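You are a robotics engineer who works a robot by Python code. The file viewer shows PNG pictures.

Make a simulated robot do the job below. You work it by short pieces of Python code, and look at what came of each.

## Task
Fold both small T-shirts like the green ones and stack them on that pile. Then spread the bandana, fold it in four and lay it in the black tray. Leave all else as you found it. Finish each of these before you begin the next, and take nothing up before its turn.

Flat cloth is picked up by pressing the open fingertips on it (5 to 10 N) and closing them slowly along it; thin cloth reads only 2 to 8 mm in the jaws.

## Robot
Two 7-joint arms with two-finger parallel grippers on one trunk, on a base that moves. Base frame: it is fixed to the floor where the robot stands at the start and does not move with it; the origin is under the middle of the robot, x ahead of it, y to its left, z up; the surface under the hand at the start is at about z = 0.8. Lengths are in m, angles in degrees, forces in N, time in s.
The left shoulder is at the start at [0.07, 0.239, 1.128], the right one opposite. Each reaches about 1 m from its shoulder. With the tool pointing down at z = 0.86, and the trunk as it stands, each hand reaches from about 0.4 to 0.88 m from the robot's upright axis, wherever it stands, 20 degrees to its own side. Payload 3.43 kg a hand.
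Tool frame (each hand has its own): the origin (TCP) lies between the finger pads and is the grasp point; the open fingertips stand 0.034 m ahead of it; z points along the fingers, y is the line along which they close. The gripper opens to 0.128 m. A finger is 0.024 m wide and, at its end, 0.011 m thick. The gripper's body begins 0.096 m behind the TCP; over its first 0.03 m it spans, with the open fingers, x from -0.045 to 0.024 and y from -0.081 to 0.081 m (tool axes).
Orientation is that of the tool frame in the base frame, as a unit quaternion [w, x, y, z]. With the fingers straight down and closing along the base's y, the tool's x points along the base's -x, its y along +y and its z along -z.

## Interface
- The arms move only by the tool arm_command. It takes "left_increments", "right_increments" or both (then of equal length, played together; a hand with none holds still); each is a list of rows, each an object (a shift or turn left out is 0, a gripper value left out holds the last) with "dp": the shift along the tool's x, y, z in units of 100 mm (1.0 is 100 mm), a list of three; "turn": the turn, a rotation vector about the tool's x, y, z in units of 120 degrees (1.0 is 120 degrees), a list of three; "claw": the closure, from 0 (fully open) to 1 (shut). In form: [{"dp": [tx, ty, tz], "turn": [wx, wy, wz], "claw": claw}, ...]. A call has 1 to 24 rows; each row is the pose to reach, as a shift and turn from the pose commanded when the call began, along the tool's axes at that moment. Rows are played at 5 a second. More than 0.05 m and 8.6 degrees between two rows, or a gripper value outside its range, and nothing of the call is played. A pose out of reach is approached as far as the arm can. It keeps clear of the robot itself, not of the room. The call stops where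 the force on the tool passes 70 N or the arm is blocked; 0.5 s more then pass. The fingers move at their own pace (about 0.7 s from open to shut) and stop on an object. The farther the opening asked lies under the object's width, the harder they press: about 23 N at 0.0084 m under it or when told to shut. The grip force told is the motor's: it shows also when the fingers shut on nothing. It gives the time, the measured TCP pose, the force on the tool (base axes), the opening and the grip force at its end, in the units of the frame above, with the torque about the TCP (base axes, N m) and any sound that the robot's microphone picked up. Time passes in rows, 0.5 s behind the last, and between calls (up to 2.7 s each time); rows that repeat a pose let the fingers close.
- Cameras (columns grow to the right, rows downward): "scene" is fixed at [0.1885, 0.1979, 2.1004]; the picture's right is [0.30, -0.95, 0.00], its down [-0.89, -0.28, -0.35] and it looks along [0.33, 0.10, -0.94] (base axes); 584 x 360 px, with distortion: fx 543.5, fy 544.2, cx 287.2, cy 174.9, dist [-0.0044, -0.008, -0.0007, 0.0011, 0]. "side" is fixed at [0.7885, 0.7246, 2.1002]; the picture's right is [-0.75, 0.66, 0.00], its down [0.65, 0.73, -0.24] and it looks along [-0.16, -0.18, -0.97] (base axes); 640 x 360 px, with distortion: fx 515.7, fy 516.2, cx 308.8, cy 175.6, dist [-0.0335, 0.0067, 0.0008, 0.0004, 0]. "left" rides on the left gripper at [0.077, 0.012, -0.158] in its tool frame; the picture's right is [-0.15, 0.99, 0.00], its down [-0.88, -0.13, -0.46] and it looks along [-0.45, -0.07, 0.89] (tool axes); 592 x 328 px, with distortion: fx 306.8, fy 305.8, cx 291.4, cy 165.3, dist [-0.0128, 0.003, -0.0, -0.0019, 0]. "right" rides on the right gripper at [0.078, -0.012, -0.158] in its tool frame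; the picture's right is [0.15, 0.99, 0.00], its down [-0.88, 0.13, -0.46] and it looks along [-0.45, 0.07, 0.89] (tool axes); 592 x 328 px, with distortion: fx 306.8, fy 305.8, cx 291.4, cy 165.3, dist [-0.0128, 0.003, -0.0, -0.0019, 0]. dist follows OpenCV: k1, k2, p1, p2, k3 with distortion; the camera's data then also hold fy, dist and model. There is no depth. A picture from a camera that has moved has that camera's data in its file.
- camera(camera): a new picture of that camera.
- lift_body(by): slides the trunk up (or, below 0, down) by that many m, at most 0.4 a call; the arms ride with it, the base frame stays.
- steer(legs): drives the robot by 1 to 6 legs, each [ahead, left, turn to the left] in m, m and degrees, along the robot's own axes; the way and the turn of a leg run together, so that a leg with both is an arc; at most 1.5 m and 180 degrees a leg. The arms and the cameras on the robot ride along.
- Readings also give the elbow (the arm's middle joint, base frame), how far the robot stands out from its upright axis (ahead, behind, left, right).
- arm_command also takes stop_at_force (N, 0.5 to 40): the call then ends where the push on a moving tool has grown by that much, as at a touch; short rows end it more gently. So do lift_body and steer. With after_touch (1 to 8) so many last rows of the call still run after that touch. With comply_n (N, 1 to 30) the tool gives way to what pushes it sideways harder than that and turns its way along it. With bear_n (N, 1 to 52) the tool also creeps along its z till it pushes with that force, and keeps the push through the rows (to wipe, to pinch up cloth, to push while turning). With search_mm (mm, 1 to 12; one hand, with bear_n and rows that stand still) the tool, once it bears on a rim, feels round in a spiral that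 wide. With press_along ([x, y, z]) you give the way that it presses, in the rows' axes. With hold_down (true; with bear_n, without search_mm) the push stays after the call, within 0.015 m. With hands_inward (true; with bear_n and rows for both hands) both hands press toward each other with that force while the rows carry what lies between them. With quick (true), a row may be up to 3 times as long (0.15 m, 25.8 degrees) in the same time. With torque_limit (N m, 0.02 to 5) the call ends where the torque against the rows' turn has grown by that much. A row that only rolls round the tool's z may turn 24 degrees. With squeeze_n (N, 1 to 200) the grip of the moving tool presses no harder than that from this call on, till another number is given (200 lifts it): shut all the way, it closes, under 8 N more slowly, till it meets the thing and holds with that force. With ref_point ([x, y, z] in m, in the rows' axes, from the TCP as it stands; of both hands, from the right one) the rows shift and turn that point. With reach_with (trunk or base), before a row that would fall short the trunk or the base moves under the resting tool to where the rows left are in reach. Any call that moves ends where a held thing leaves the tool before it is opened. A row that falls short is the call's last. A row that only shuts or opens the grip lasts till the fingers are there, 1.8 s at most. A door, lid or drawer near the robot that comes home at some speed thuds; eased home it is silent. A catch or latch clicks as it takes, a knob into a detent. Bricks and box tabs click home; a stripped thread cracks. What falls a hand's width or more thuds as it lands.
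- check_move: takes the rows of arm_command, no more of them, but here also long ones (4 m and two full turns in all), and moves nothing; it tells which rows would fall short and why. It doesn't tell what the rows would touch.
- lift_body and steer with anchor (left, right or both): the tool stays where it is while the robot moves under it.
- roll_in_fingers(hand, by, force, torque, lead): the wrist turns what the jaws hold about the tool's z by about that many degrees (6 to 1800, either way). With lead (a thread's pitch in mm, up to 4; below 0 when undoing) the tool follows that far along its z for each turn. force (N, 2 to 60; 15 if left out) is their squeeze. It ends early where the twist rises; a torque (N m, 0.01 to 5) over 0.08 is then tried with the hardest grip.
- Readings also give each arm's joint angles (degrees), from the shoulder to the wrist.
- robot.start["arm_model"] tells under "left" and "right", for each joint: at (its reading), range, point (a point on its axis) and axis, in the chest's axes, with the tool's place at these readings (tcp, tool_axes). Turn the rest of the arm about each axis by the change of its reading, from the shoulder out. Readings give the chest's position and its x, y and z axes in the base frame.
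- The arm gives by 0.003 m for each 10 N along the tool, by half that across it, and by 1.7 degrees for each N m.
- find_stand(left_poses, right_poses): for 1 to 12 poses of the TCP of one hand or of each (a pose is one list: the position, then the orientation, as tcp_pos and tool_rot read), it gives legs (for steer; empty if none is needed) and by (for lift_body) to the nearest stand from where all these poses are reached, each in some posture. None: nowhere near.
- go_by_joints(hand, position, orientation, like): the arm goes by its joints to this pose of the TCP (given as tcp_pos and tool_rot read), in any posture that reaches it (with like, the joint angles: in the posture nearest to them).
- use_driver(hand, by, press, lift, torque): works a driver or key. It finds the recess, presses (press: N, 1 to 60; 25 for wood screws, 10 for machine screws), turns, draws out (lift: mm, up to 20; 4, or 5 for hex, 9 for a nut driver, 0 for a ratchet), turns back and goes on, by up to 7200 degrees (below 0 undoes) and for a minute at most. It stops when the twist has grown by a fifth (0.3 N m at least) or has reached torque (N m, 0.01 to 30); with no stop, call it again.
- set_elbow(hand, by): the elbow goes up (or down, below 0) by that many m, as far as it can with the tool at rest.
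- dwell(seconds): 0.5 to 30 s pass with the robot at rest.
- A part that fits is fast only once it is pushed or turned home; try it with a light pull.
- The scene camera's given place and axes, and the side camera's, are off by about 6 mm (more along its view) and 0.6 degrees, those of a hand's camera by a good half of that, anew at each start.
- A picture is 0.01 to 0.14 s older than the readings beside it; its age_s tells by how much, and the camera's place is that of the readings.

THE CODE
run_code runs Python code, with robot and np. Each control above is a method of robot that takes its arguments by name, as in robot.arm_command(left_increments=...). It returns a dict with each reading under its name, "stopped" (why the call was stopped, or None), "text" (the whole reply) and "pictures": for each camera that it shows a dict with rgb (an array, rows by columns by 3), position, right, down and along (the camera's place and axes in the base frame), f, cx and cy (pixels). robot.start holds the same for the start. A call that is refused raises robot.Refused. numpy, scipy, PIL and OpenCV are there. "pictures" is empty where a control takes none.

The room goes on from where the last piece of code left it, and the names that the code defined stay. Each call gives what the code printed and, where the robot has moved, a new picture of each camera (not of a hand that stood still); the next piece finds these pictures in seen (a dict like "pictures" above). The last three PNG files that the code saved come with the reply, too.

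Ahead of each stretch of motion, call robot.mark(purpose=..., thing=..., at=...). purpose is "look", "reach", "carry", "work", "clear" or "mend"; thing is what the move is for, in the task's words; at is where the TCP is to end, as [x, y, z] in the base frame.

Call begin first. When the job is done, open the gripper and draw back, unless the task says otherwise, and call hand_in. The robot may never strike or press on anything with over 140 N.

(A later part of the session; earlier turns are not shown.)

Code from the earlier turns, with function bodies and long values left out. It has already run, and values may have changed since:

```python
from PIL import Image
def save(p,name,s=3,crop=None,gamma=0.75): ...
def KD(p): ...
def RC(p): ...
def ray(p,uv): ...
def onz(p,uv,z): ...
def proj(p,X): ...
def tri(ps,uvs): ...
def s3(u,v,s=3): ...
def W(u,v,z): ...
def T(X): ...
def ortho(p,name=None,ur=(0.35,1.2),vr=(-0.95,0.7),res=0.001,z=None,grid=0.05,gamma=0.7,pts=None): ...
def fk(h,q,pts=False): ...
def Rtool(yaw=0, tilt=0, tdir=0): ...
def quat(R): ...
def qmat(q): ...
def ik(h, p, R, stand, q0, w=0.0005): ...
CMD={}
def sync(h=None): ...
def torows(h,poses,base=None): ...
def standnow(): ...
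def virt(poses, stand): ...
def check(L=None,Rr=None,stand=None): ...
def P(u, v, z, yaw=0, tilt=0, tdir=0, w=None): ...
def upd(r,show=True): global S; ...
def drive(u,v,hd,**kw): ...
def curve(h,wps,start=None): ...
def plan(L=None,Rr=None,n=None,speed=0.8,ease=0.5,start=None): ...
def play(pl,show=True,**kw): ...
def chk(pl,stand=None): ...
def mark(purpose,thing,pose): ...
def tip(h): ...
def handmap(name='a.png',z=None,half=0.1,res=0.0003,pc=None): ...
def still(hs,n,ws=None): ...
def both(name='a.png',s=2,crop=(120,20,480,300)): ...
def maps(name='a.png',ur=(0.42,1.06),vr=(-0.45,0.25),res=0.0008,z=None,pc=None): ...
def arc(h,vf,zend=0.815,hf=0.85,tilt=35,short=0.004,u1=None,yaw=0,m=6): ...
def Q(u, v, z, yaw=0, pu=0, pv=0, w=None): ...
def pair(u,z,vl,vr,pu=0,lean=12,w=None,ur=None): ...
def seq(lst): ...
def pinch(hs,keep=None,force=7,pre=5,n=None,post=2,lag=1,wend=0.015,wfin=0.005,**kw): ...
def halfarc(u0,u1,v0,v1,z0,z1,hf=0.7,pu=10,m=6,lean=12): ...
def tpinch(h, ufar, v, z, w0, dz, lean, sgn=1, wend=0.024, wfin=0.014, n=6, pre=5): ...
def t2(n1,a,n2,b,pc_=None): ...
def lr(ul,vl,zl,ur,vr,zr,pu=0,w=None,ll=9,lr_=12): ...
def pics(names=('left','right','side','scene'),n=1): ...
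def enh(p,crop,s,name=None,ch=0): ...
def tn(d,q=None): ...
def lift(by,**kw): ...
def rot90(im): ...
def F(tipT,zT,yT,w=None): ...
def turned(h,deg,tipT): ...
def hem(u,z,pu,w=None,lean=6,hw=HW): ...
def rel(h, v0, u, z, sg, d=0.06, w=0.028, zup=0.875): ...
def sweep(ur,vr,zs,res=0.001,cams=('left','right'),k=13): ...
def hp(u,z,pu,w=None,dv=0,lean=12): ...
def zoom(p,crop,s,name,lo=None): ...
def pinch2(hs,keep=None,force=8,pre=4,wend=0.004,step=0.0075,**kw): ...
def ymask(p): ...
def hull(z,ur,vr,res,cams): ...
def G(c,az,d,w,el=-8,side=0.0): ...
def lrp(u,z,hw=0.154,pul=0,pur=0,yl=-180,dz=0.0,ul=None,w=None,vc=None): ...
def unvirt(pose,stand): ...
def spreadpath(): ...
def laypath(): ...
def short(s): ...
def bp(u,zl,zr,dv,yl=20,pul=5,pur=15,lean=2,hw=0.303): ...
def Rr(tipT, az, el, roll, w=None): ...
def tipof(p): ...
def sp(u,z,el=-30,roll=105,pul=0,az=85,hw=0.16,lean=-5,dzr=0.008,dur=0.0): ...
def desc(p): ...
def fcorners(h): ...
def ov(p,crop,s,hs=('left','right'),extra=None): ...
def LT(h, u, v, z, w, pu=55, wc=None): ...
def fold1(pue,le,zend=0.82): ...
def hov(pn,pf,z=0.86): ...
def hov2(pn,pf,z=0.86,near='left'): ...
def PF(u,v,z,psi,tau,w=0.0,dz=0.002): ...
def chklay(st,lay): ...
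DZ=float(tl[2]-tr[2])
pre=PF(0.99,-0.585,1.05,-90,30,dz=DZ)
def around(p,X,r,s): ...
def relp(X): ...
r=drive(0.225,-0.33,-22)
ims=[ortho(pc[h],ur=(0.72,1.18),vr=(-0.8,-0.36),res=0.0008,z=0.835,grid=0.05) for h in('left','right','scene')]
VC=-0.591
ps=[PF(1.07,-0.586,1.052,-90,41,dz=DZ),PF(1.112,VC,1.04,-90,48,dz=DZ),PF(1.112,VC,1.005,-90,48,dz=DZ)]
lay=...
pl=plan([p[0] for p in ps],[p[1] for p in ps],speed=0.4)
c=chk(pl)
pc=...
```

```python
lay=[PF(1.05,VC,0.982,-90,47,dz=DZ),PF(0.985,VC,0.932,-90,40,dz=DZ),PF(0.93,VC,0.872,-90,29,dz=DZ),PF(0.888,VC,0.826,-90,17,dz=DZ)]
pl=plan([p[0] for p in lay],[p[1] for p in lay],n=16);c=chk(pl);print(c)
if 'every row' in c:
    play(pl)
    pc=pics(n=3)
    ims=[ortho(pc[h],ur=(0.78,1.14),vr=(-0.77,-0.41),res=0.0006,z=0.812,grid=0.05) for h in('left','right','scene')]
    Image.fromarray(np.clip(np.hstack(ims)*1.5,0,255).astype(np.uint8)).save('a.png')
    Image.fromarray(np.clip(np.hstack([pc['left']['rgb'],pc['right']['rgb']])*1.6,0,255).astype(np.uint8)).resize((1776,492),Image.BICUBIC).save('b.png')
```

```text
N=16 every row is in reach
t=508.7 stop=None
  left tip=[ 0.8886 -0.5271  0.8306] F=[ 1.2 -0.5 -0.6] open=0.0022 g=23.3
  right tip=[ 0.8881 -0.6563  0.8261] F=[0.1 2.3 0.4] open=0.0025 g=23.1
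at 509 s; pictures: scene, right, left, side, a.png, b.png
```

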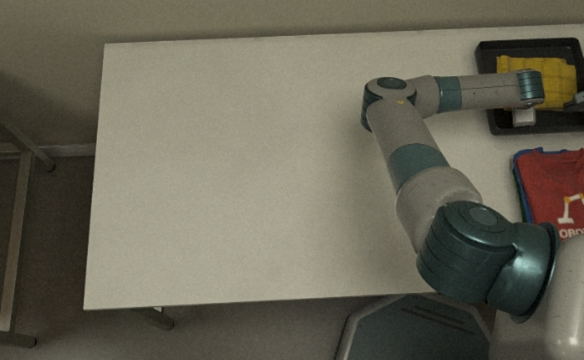

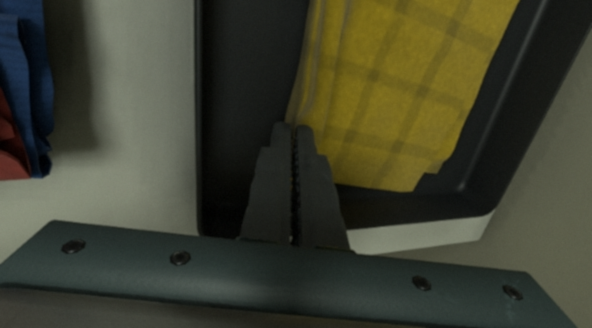

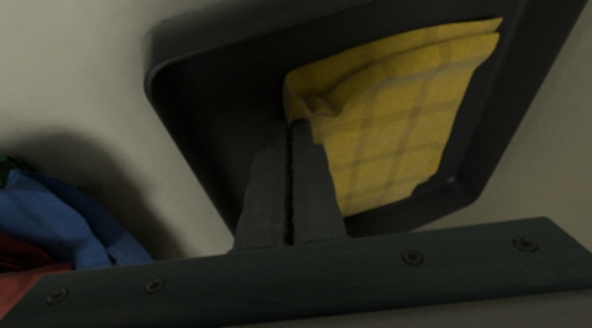

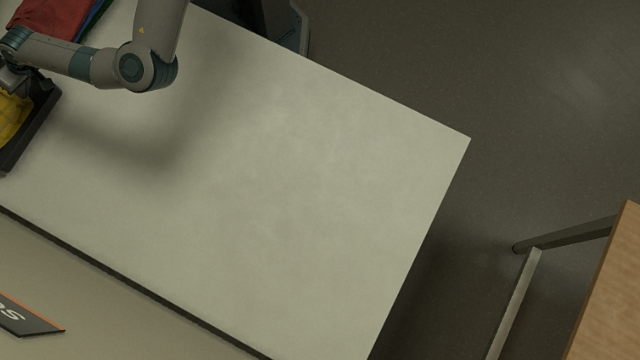

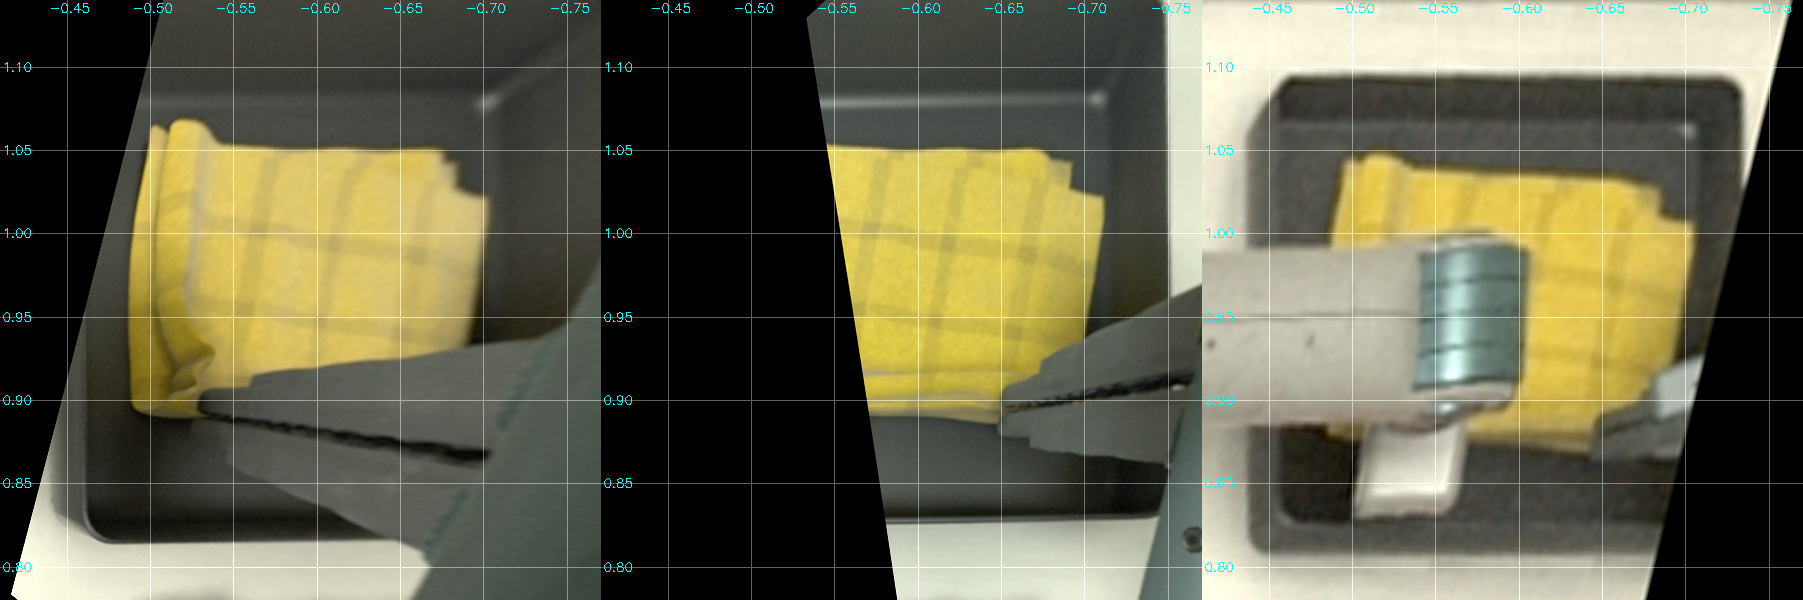

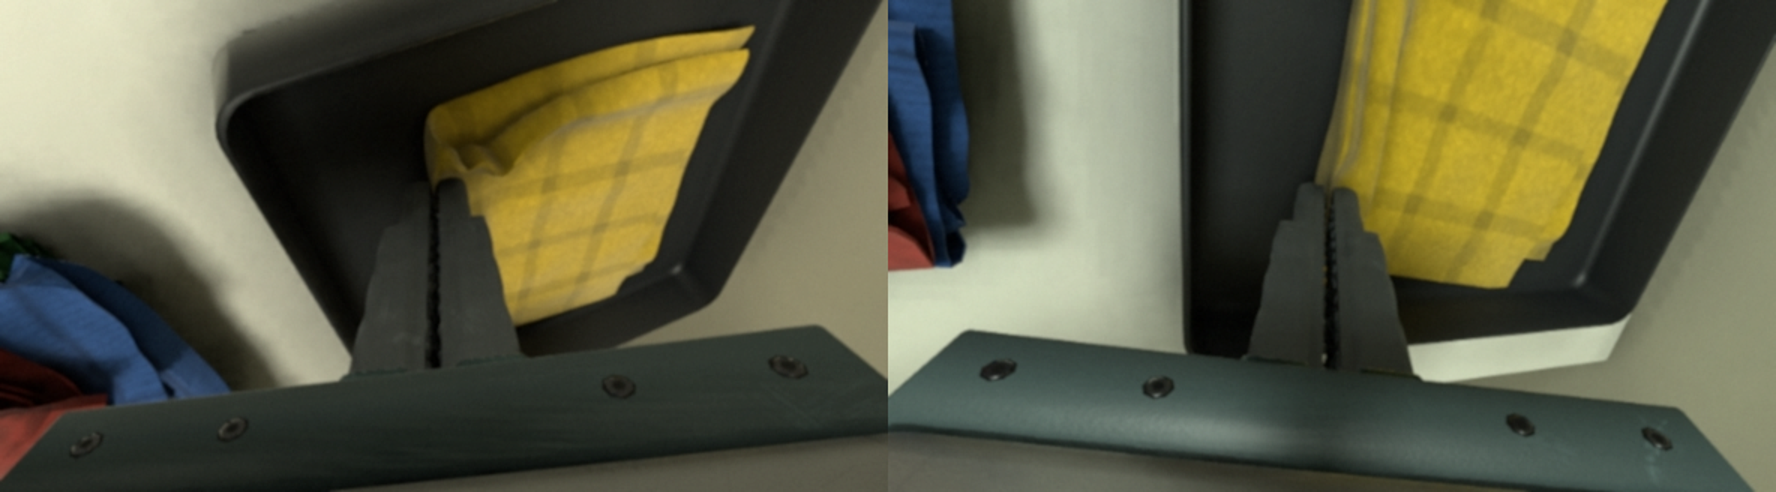

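```python
rows=[PF(0.883,VC,0.822,-90,14,0.0,dz=DZ),PF(0.881,VC,0.821,-90,12,0.012,dz=DZ),PF(0.879,VC,0.821,-90,10,0.024,dz=DZ),PF(0.877,VC,0.824,-90,8,0.03,dz=DZ),PF(0.873,VC,0.835,-90,7,0.032,dz=DZ),PF(0.868,VC,0.855,-90,6,0.034,dz=DZ),PF(0.868,VC,0.885,-90,6,0.036,dz=DZ),PF(0.875,VC,0.915,-90,6,0.04,dz=DZ),PF(0.88,VC,0.93,-90,6,0.04,dz=DZ)]
pl={'left':[p[0] for p in rows],'right':[p[1] for p in rows]};c=chk(pl);print(c)
if 'every row' in c:
    mark('clear','bandana',rows[-1][0]);play(pl)
    pc=pics(n=3)
    ims=[ortho(pc[h],ur=(0.78,1.14),vr=(-0.77,-0.41),res=0.0006,z=0.812,grid=0.05) for h in('left','right','scene')]
    Image.fromarray(np.clip(np.hstack(ims)*1.5,0,255).astype(np.uint8)).save('a.png')
    Image.fromarray(np.clip(np.hstack([pc['left']['rgb'],pc['right']['rgb']])*1.6,0,255).astype(np.uint8)).resize((1776,492),Image.BICUBIC).save('b.png')
```

```text
N=9 every row is in reach
t=511.2 stop=None
  left tip=[ 0.8798 -0.5267  0.9345] F=[ 1.  -0.8 -1.2] open=0.0395 g=0.0
  right tip=[ 0.8801 -0.6568  0.9297] F=[ 0.4  0.8 -0.2] open=0.0398 g=0.2
at 511 s; pictures: scene, right, left, side, a.png, b.png
```

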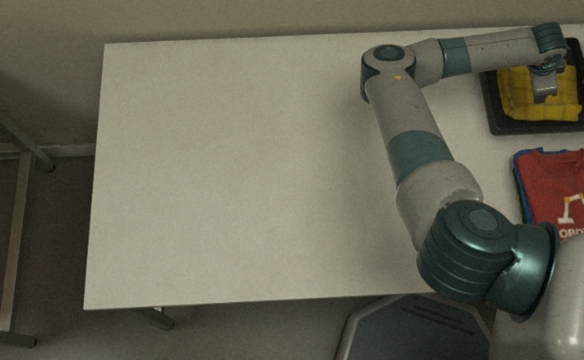

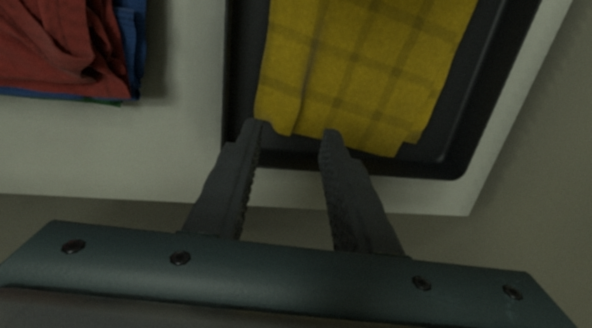

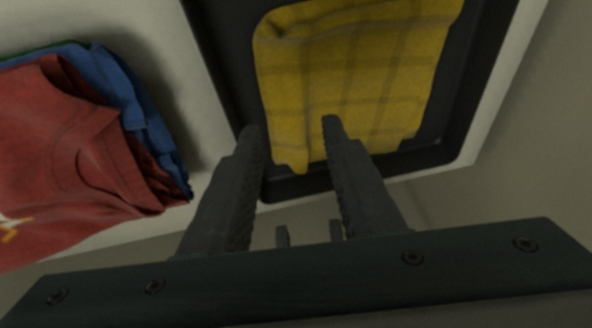

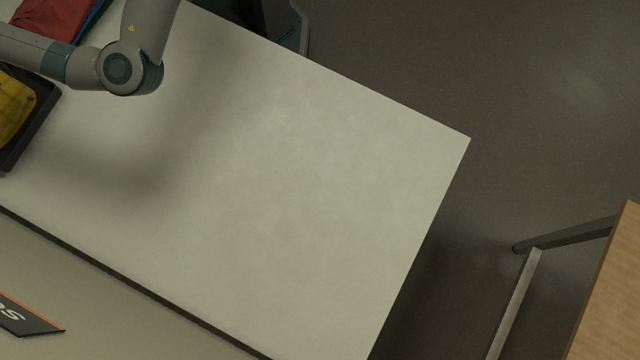

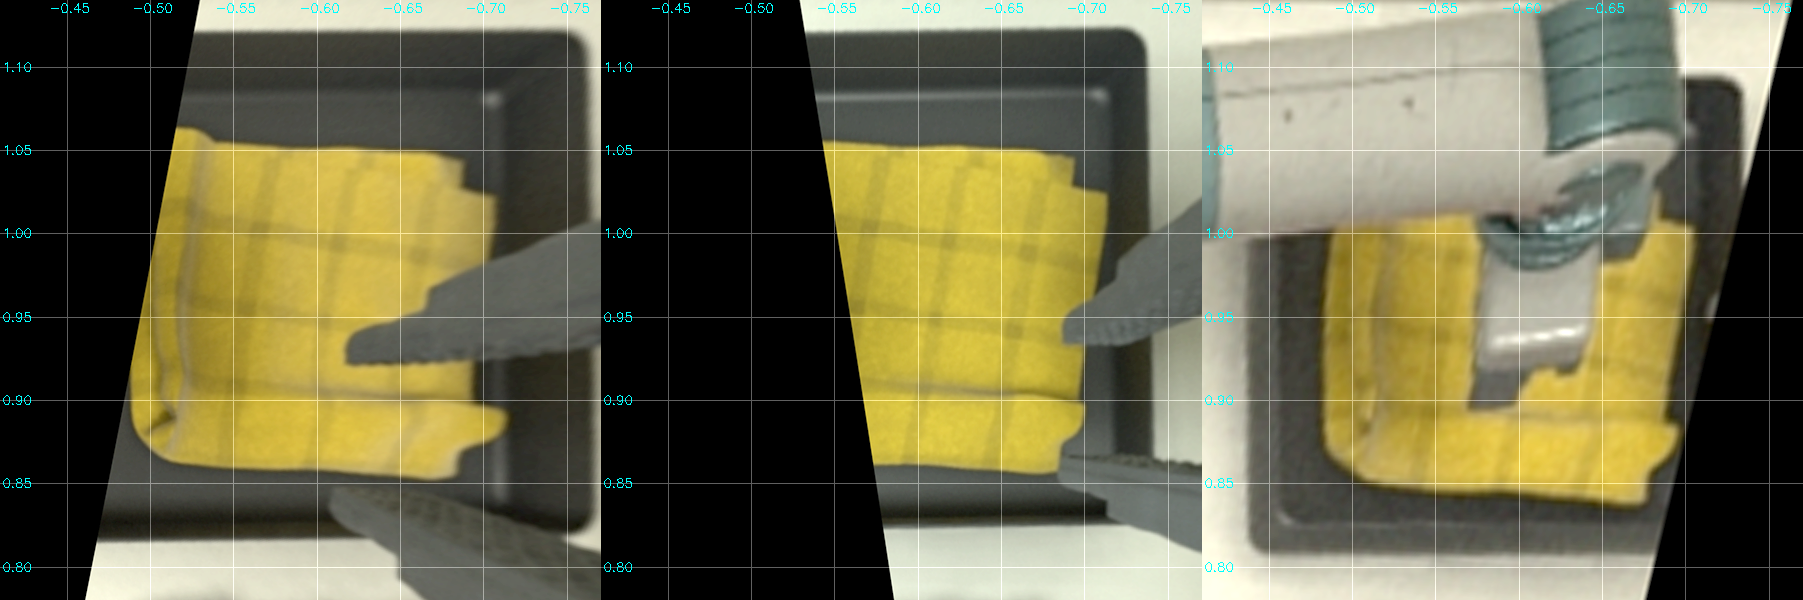

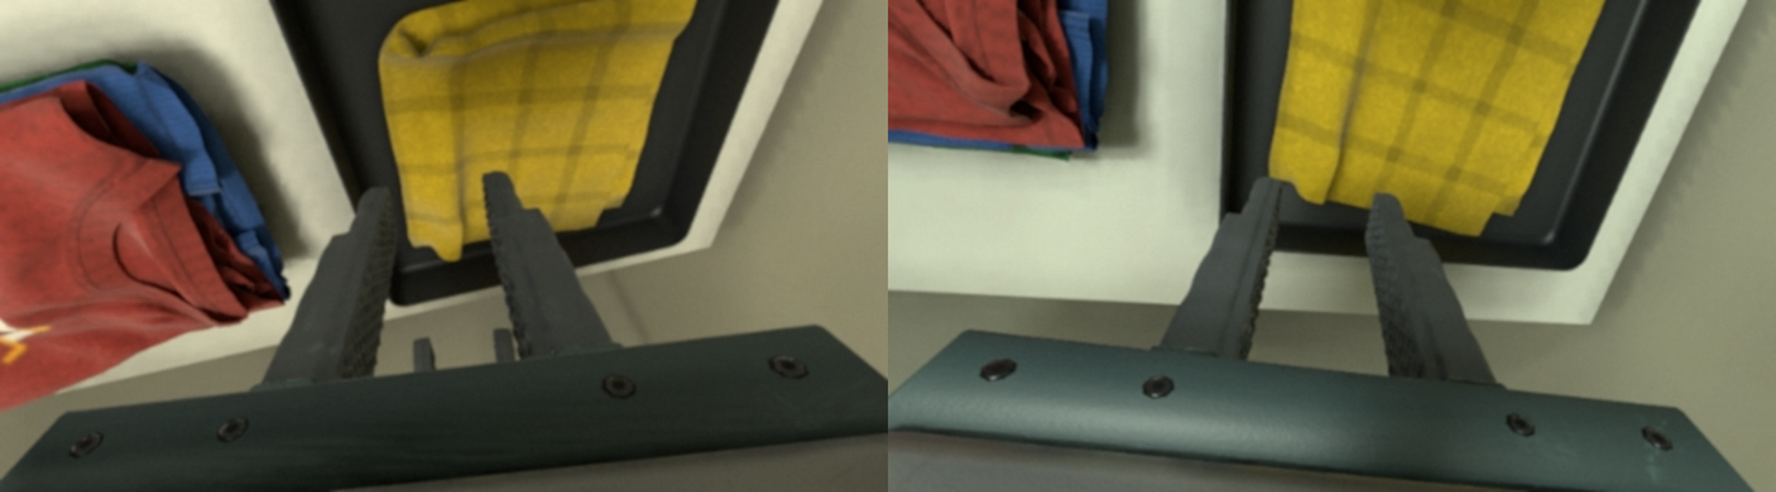

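```python
L=[Q(0.86,-0.44,0.975,-75,6,-18,0.07),Q(0.78,-0.26,1.0,-45,8,-8,0.128)]
R=[Q(0.889,-0.662,0.865,-90,2,0,0.04),Q(0.891,-0.663,0.815,-90,0,0,0.04)]
pl=plan(L,R,speed=0.8);c=chk(pl);print(c)
if 'every row' in c:
    mark('work','bandana',R[-1]);play(pl)
    ws=[0.04]*6+[0.045,0.05,0.055,0.06,0.064,0.064]
    sp={'right':[Q(0.891+(w-0.04)/2,-0.663+(w-0.04)*0.1,0.815,-90,0,0,w) for w in ws]}
    play(sp,bear_n=4)
    pc=pics(('right','scene'),n=3)
    ims=[ortho(pc[h],ur=(0.78,1.14),vr=(-0.77,-0.41),res=0.0006,z=0.812,grid=0.05) for h in('right','scene')]
    Image.fromarray(np.clip(np.hstack(ims)*1.5,0,255).astype(np.uint8)).save('a.png')
```

```text
N=9 every row is in reach
t=514.2 stop=None
  left tip=[ 0.7801 -0.2608  1.    ] F=[ 1.  -0.5 -0.8] open=0.1280 g=0.1
  right tip=[ 0.8913 -0.6633  0.8147] F=[0.  0.4 0.2] open=0.0398 g=0.1
t=517.1 stop=None
  left tip=[ 0.7798 -0.2606  1.0003] F=[ 1.  -0.1 -0.8] open=0.1280 g=0.1
  right tip=[ 0.9038 -0.6612  0.8064] F=[-1.6  0.6  4.1] open=0.0633 g=0.1
at 517 s; pictures: scene, right, left, side, a.png
```

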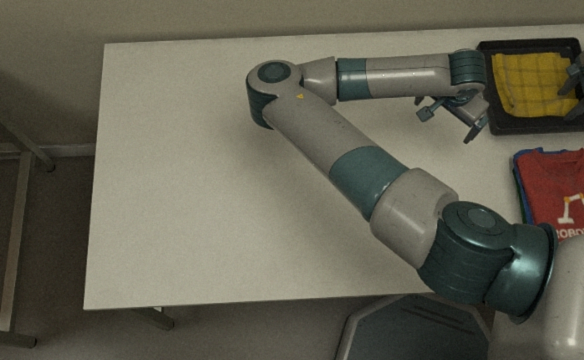

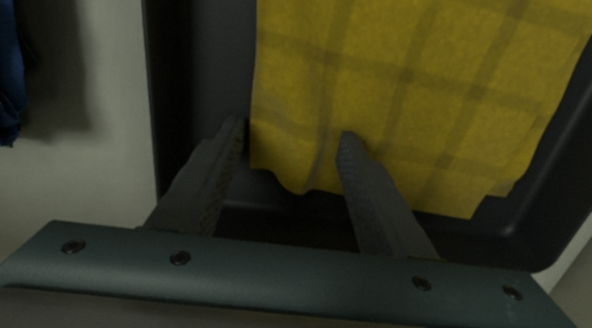

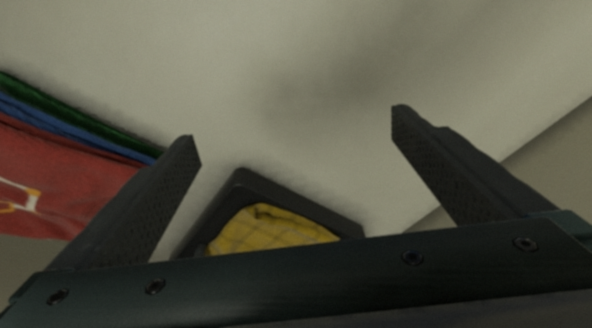

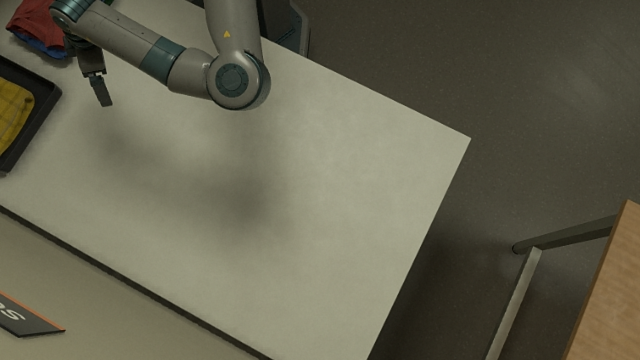

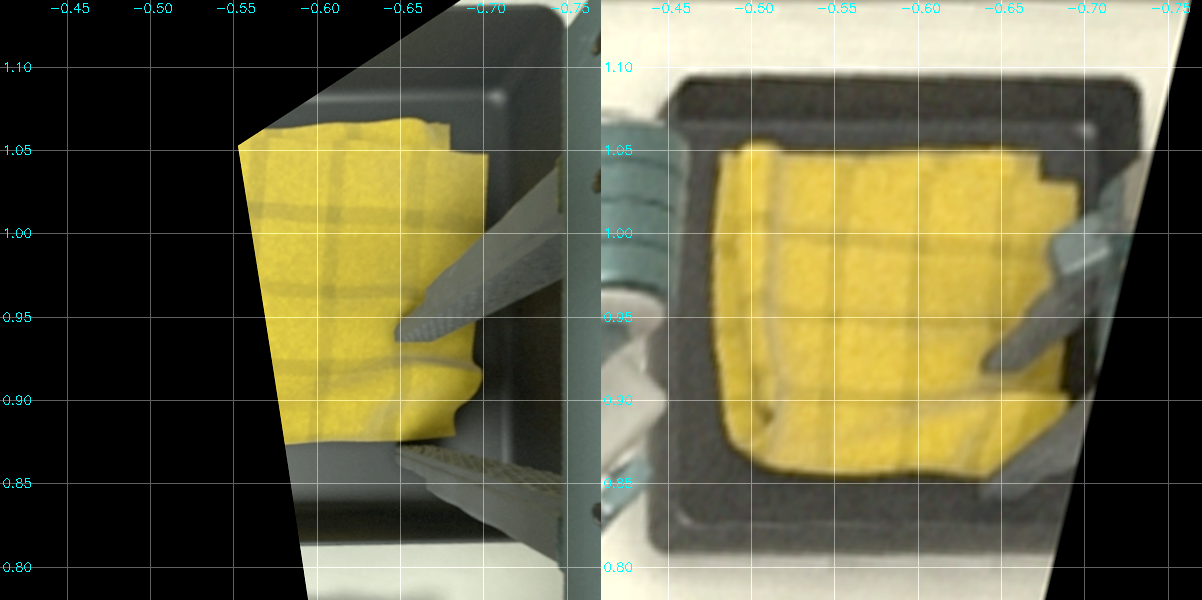

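```python
sync('right');CMD['right'][2]=0.064
R=[Q(0.904,-0.661,0.84,-90,0,0,0.064),Q(0.895,-0.68,0.92,-90,3,3,0.09),Q(0.87,-0.73,1.0,-90,10,10,0.128)]
pl=plan(None,R,speed=0.7);c=chk(pl);print(c)
if 'every row' in c:
    mark('clear','bandana',R[-1]);play(pl)
    pc=pics(n=4)
    ims=[ortho(pc[h],ur=(0.78,1.14),vr=(-0.77,-0.41),res=0.0006,z=0.812,grid=0.05) for h in('right','scene','side')]
    Image.fromarray(np.clip(np.hstack(ims)*1.5,0,255).astype(np.uint8)).save('a.png')
    Image.fromarray(np.hstack([ov(pc['scene'],(460,20,584,270),4,()),ov(pc['left'],(0,40,380,290),4,())[:, :1300]])).save('b.png')
```

```text
N=7 every row is in reach
t=519.2 stop=None
  left tip=[ 0.7802 -0.261   1.    ] F=[ 1.2  0.5 -0.9] open=0.1280 g=0.1
  right tip=[ 0.8697 -0.7311  0.9992] F=[ 0.5  0.9 -0.5] open=0.1277 g=0.0
at 519 s; pictures: scene, right, side, a.png, b.png
```

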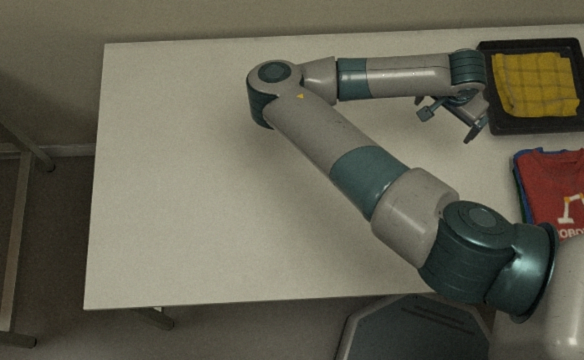

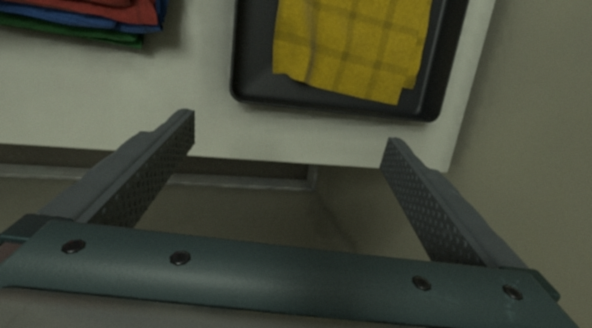

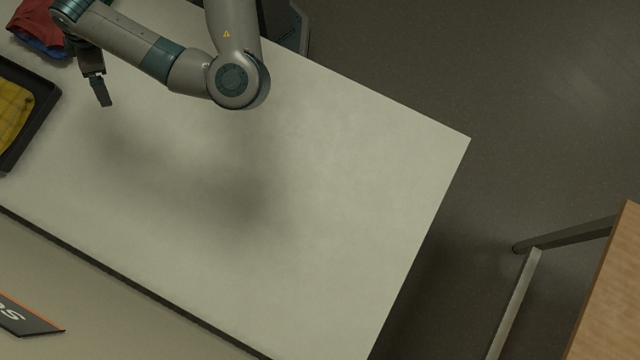

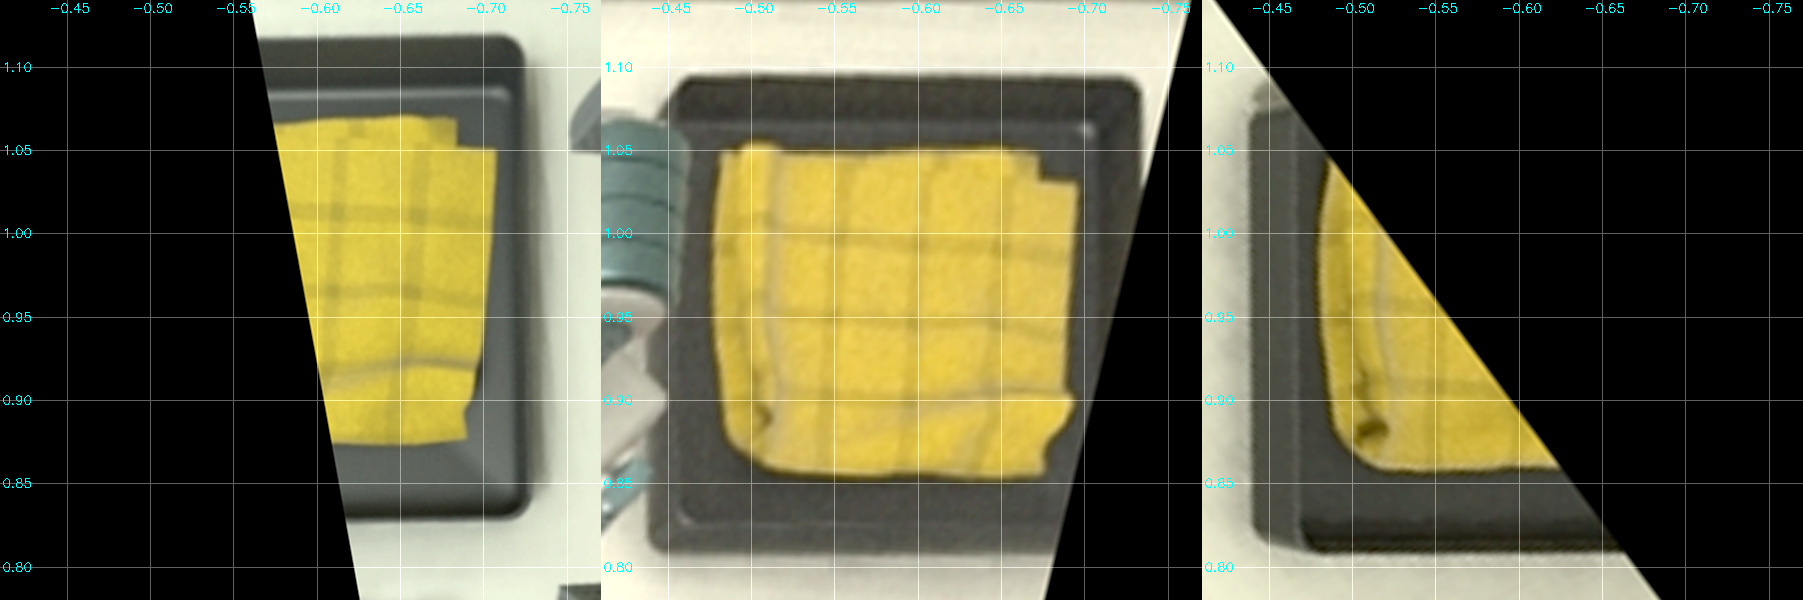

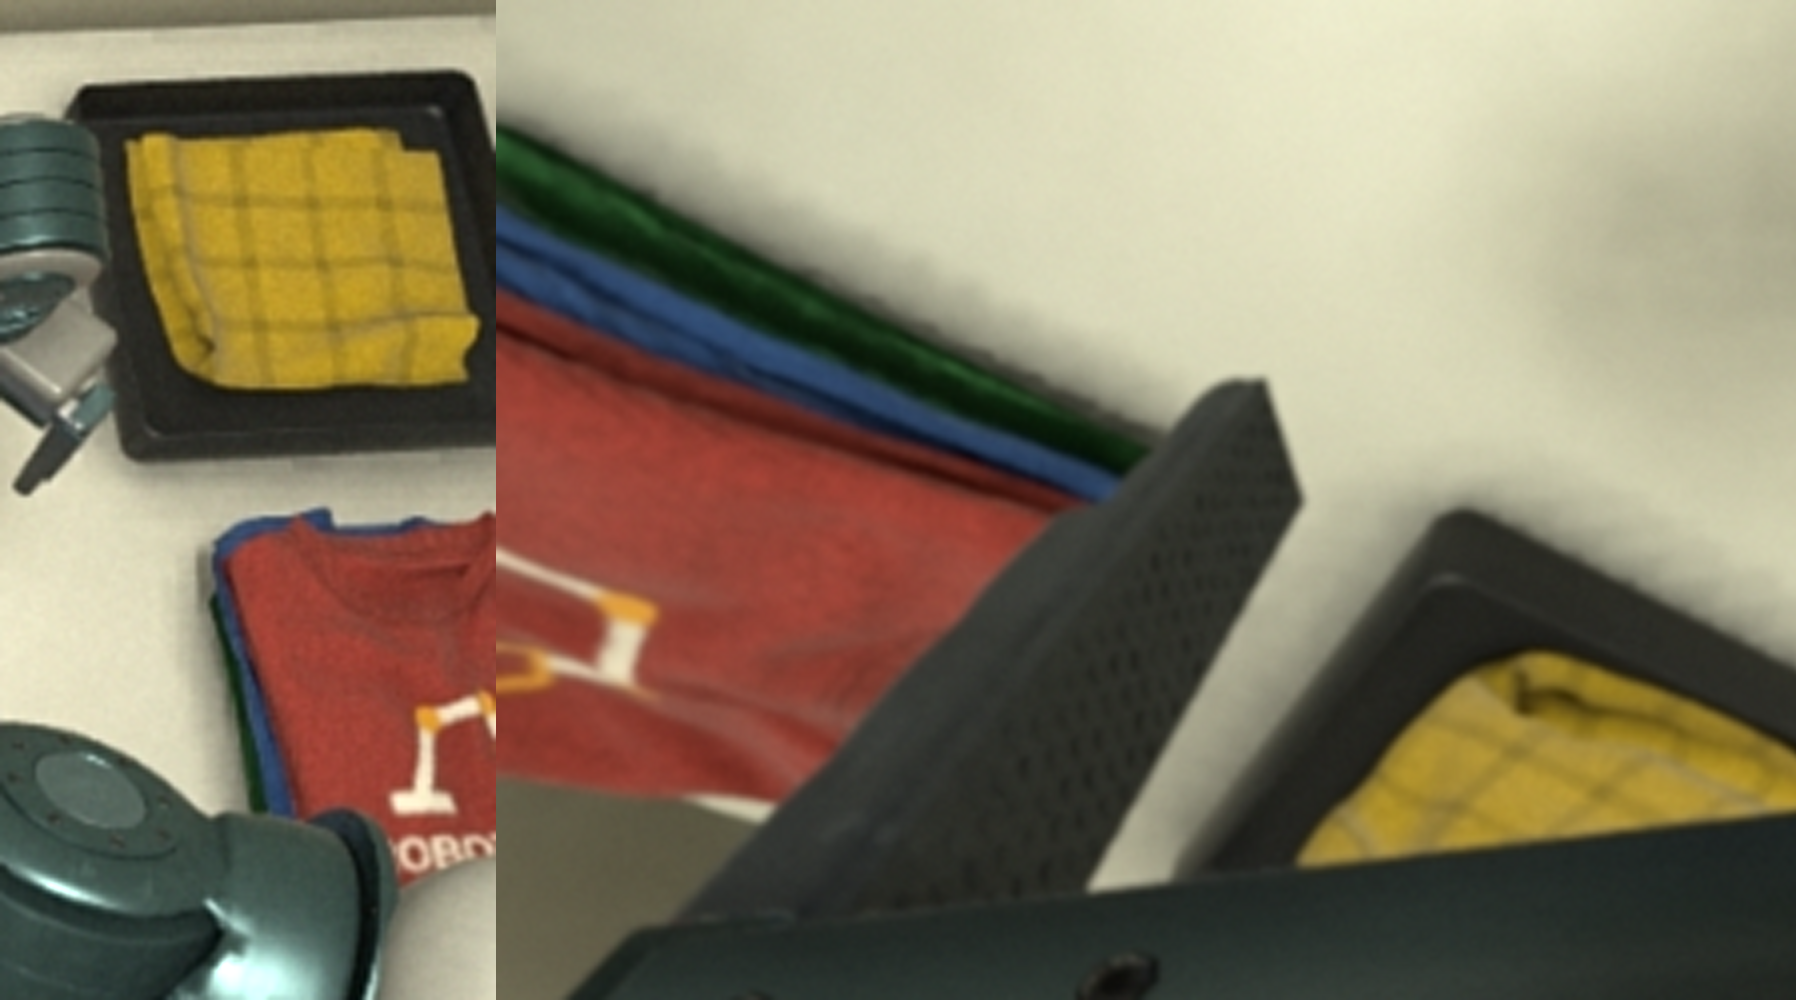

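Request:
hand_in()

```text
Handed in.
```

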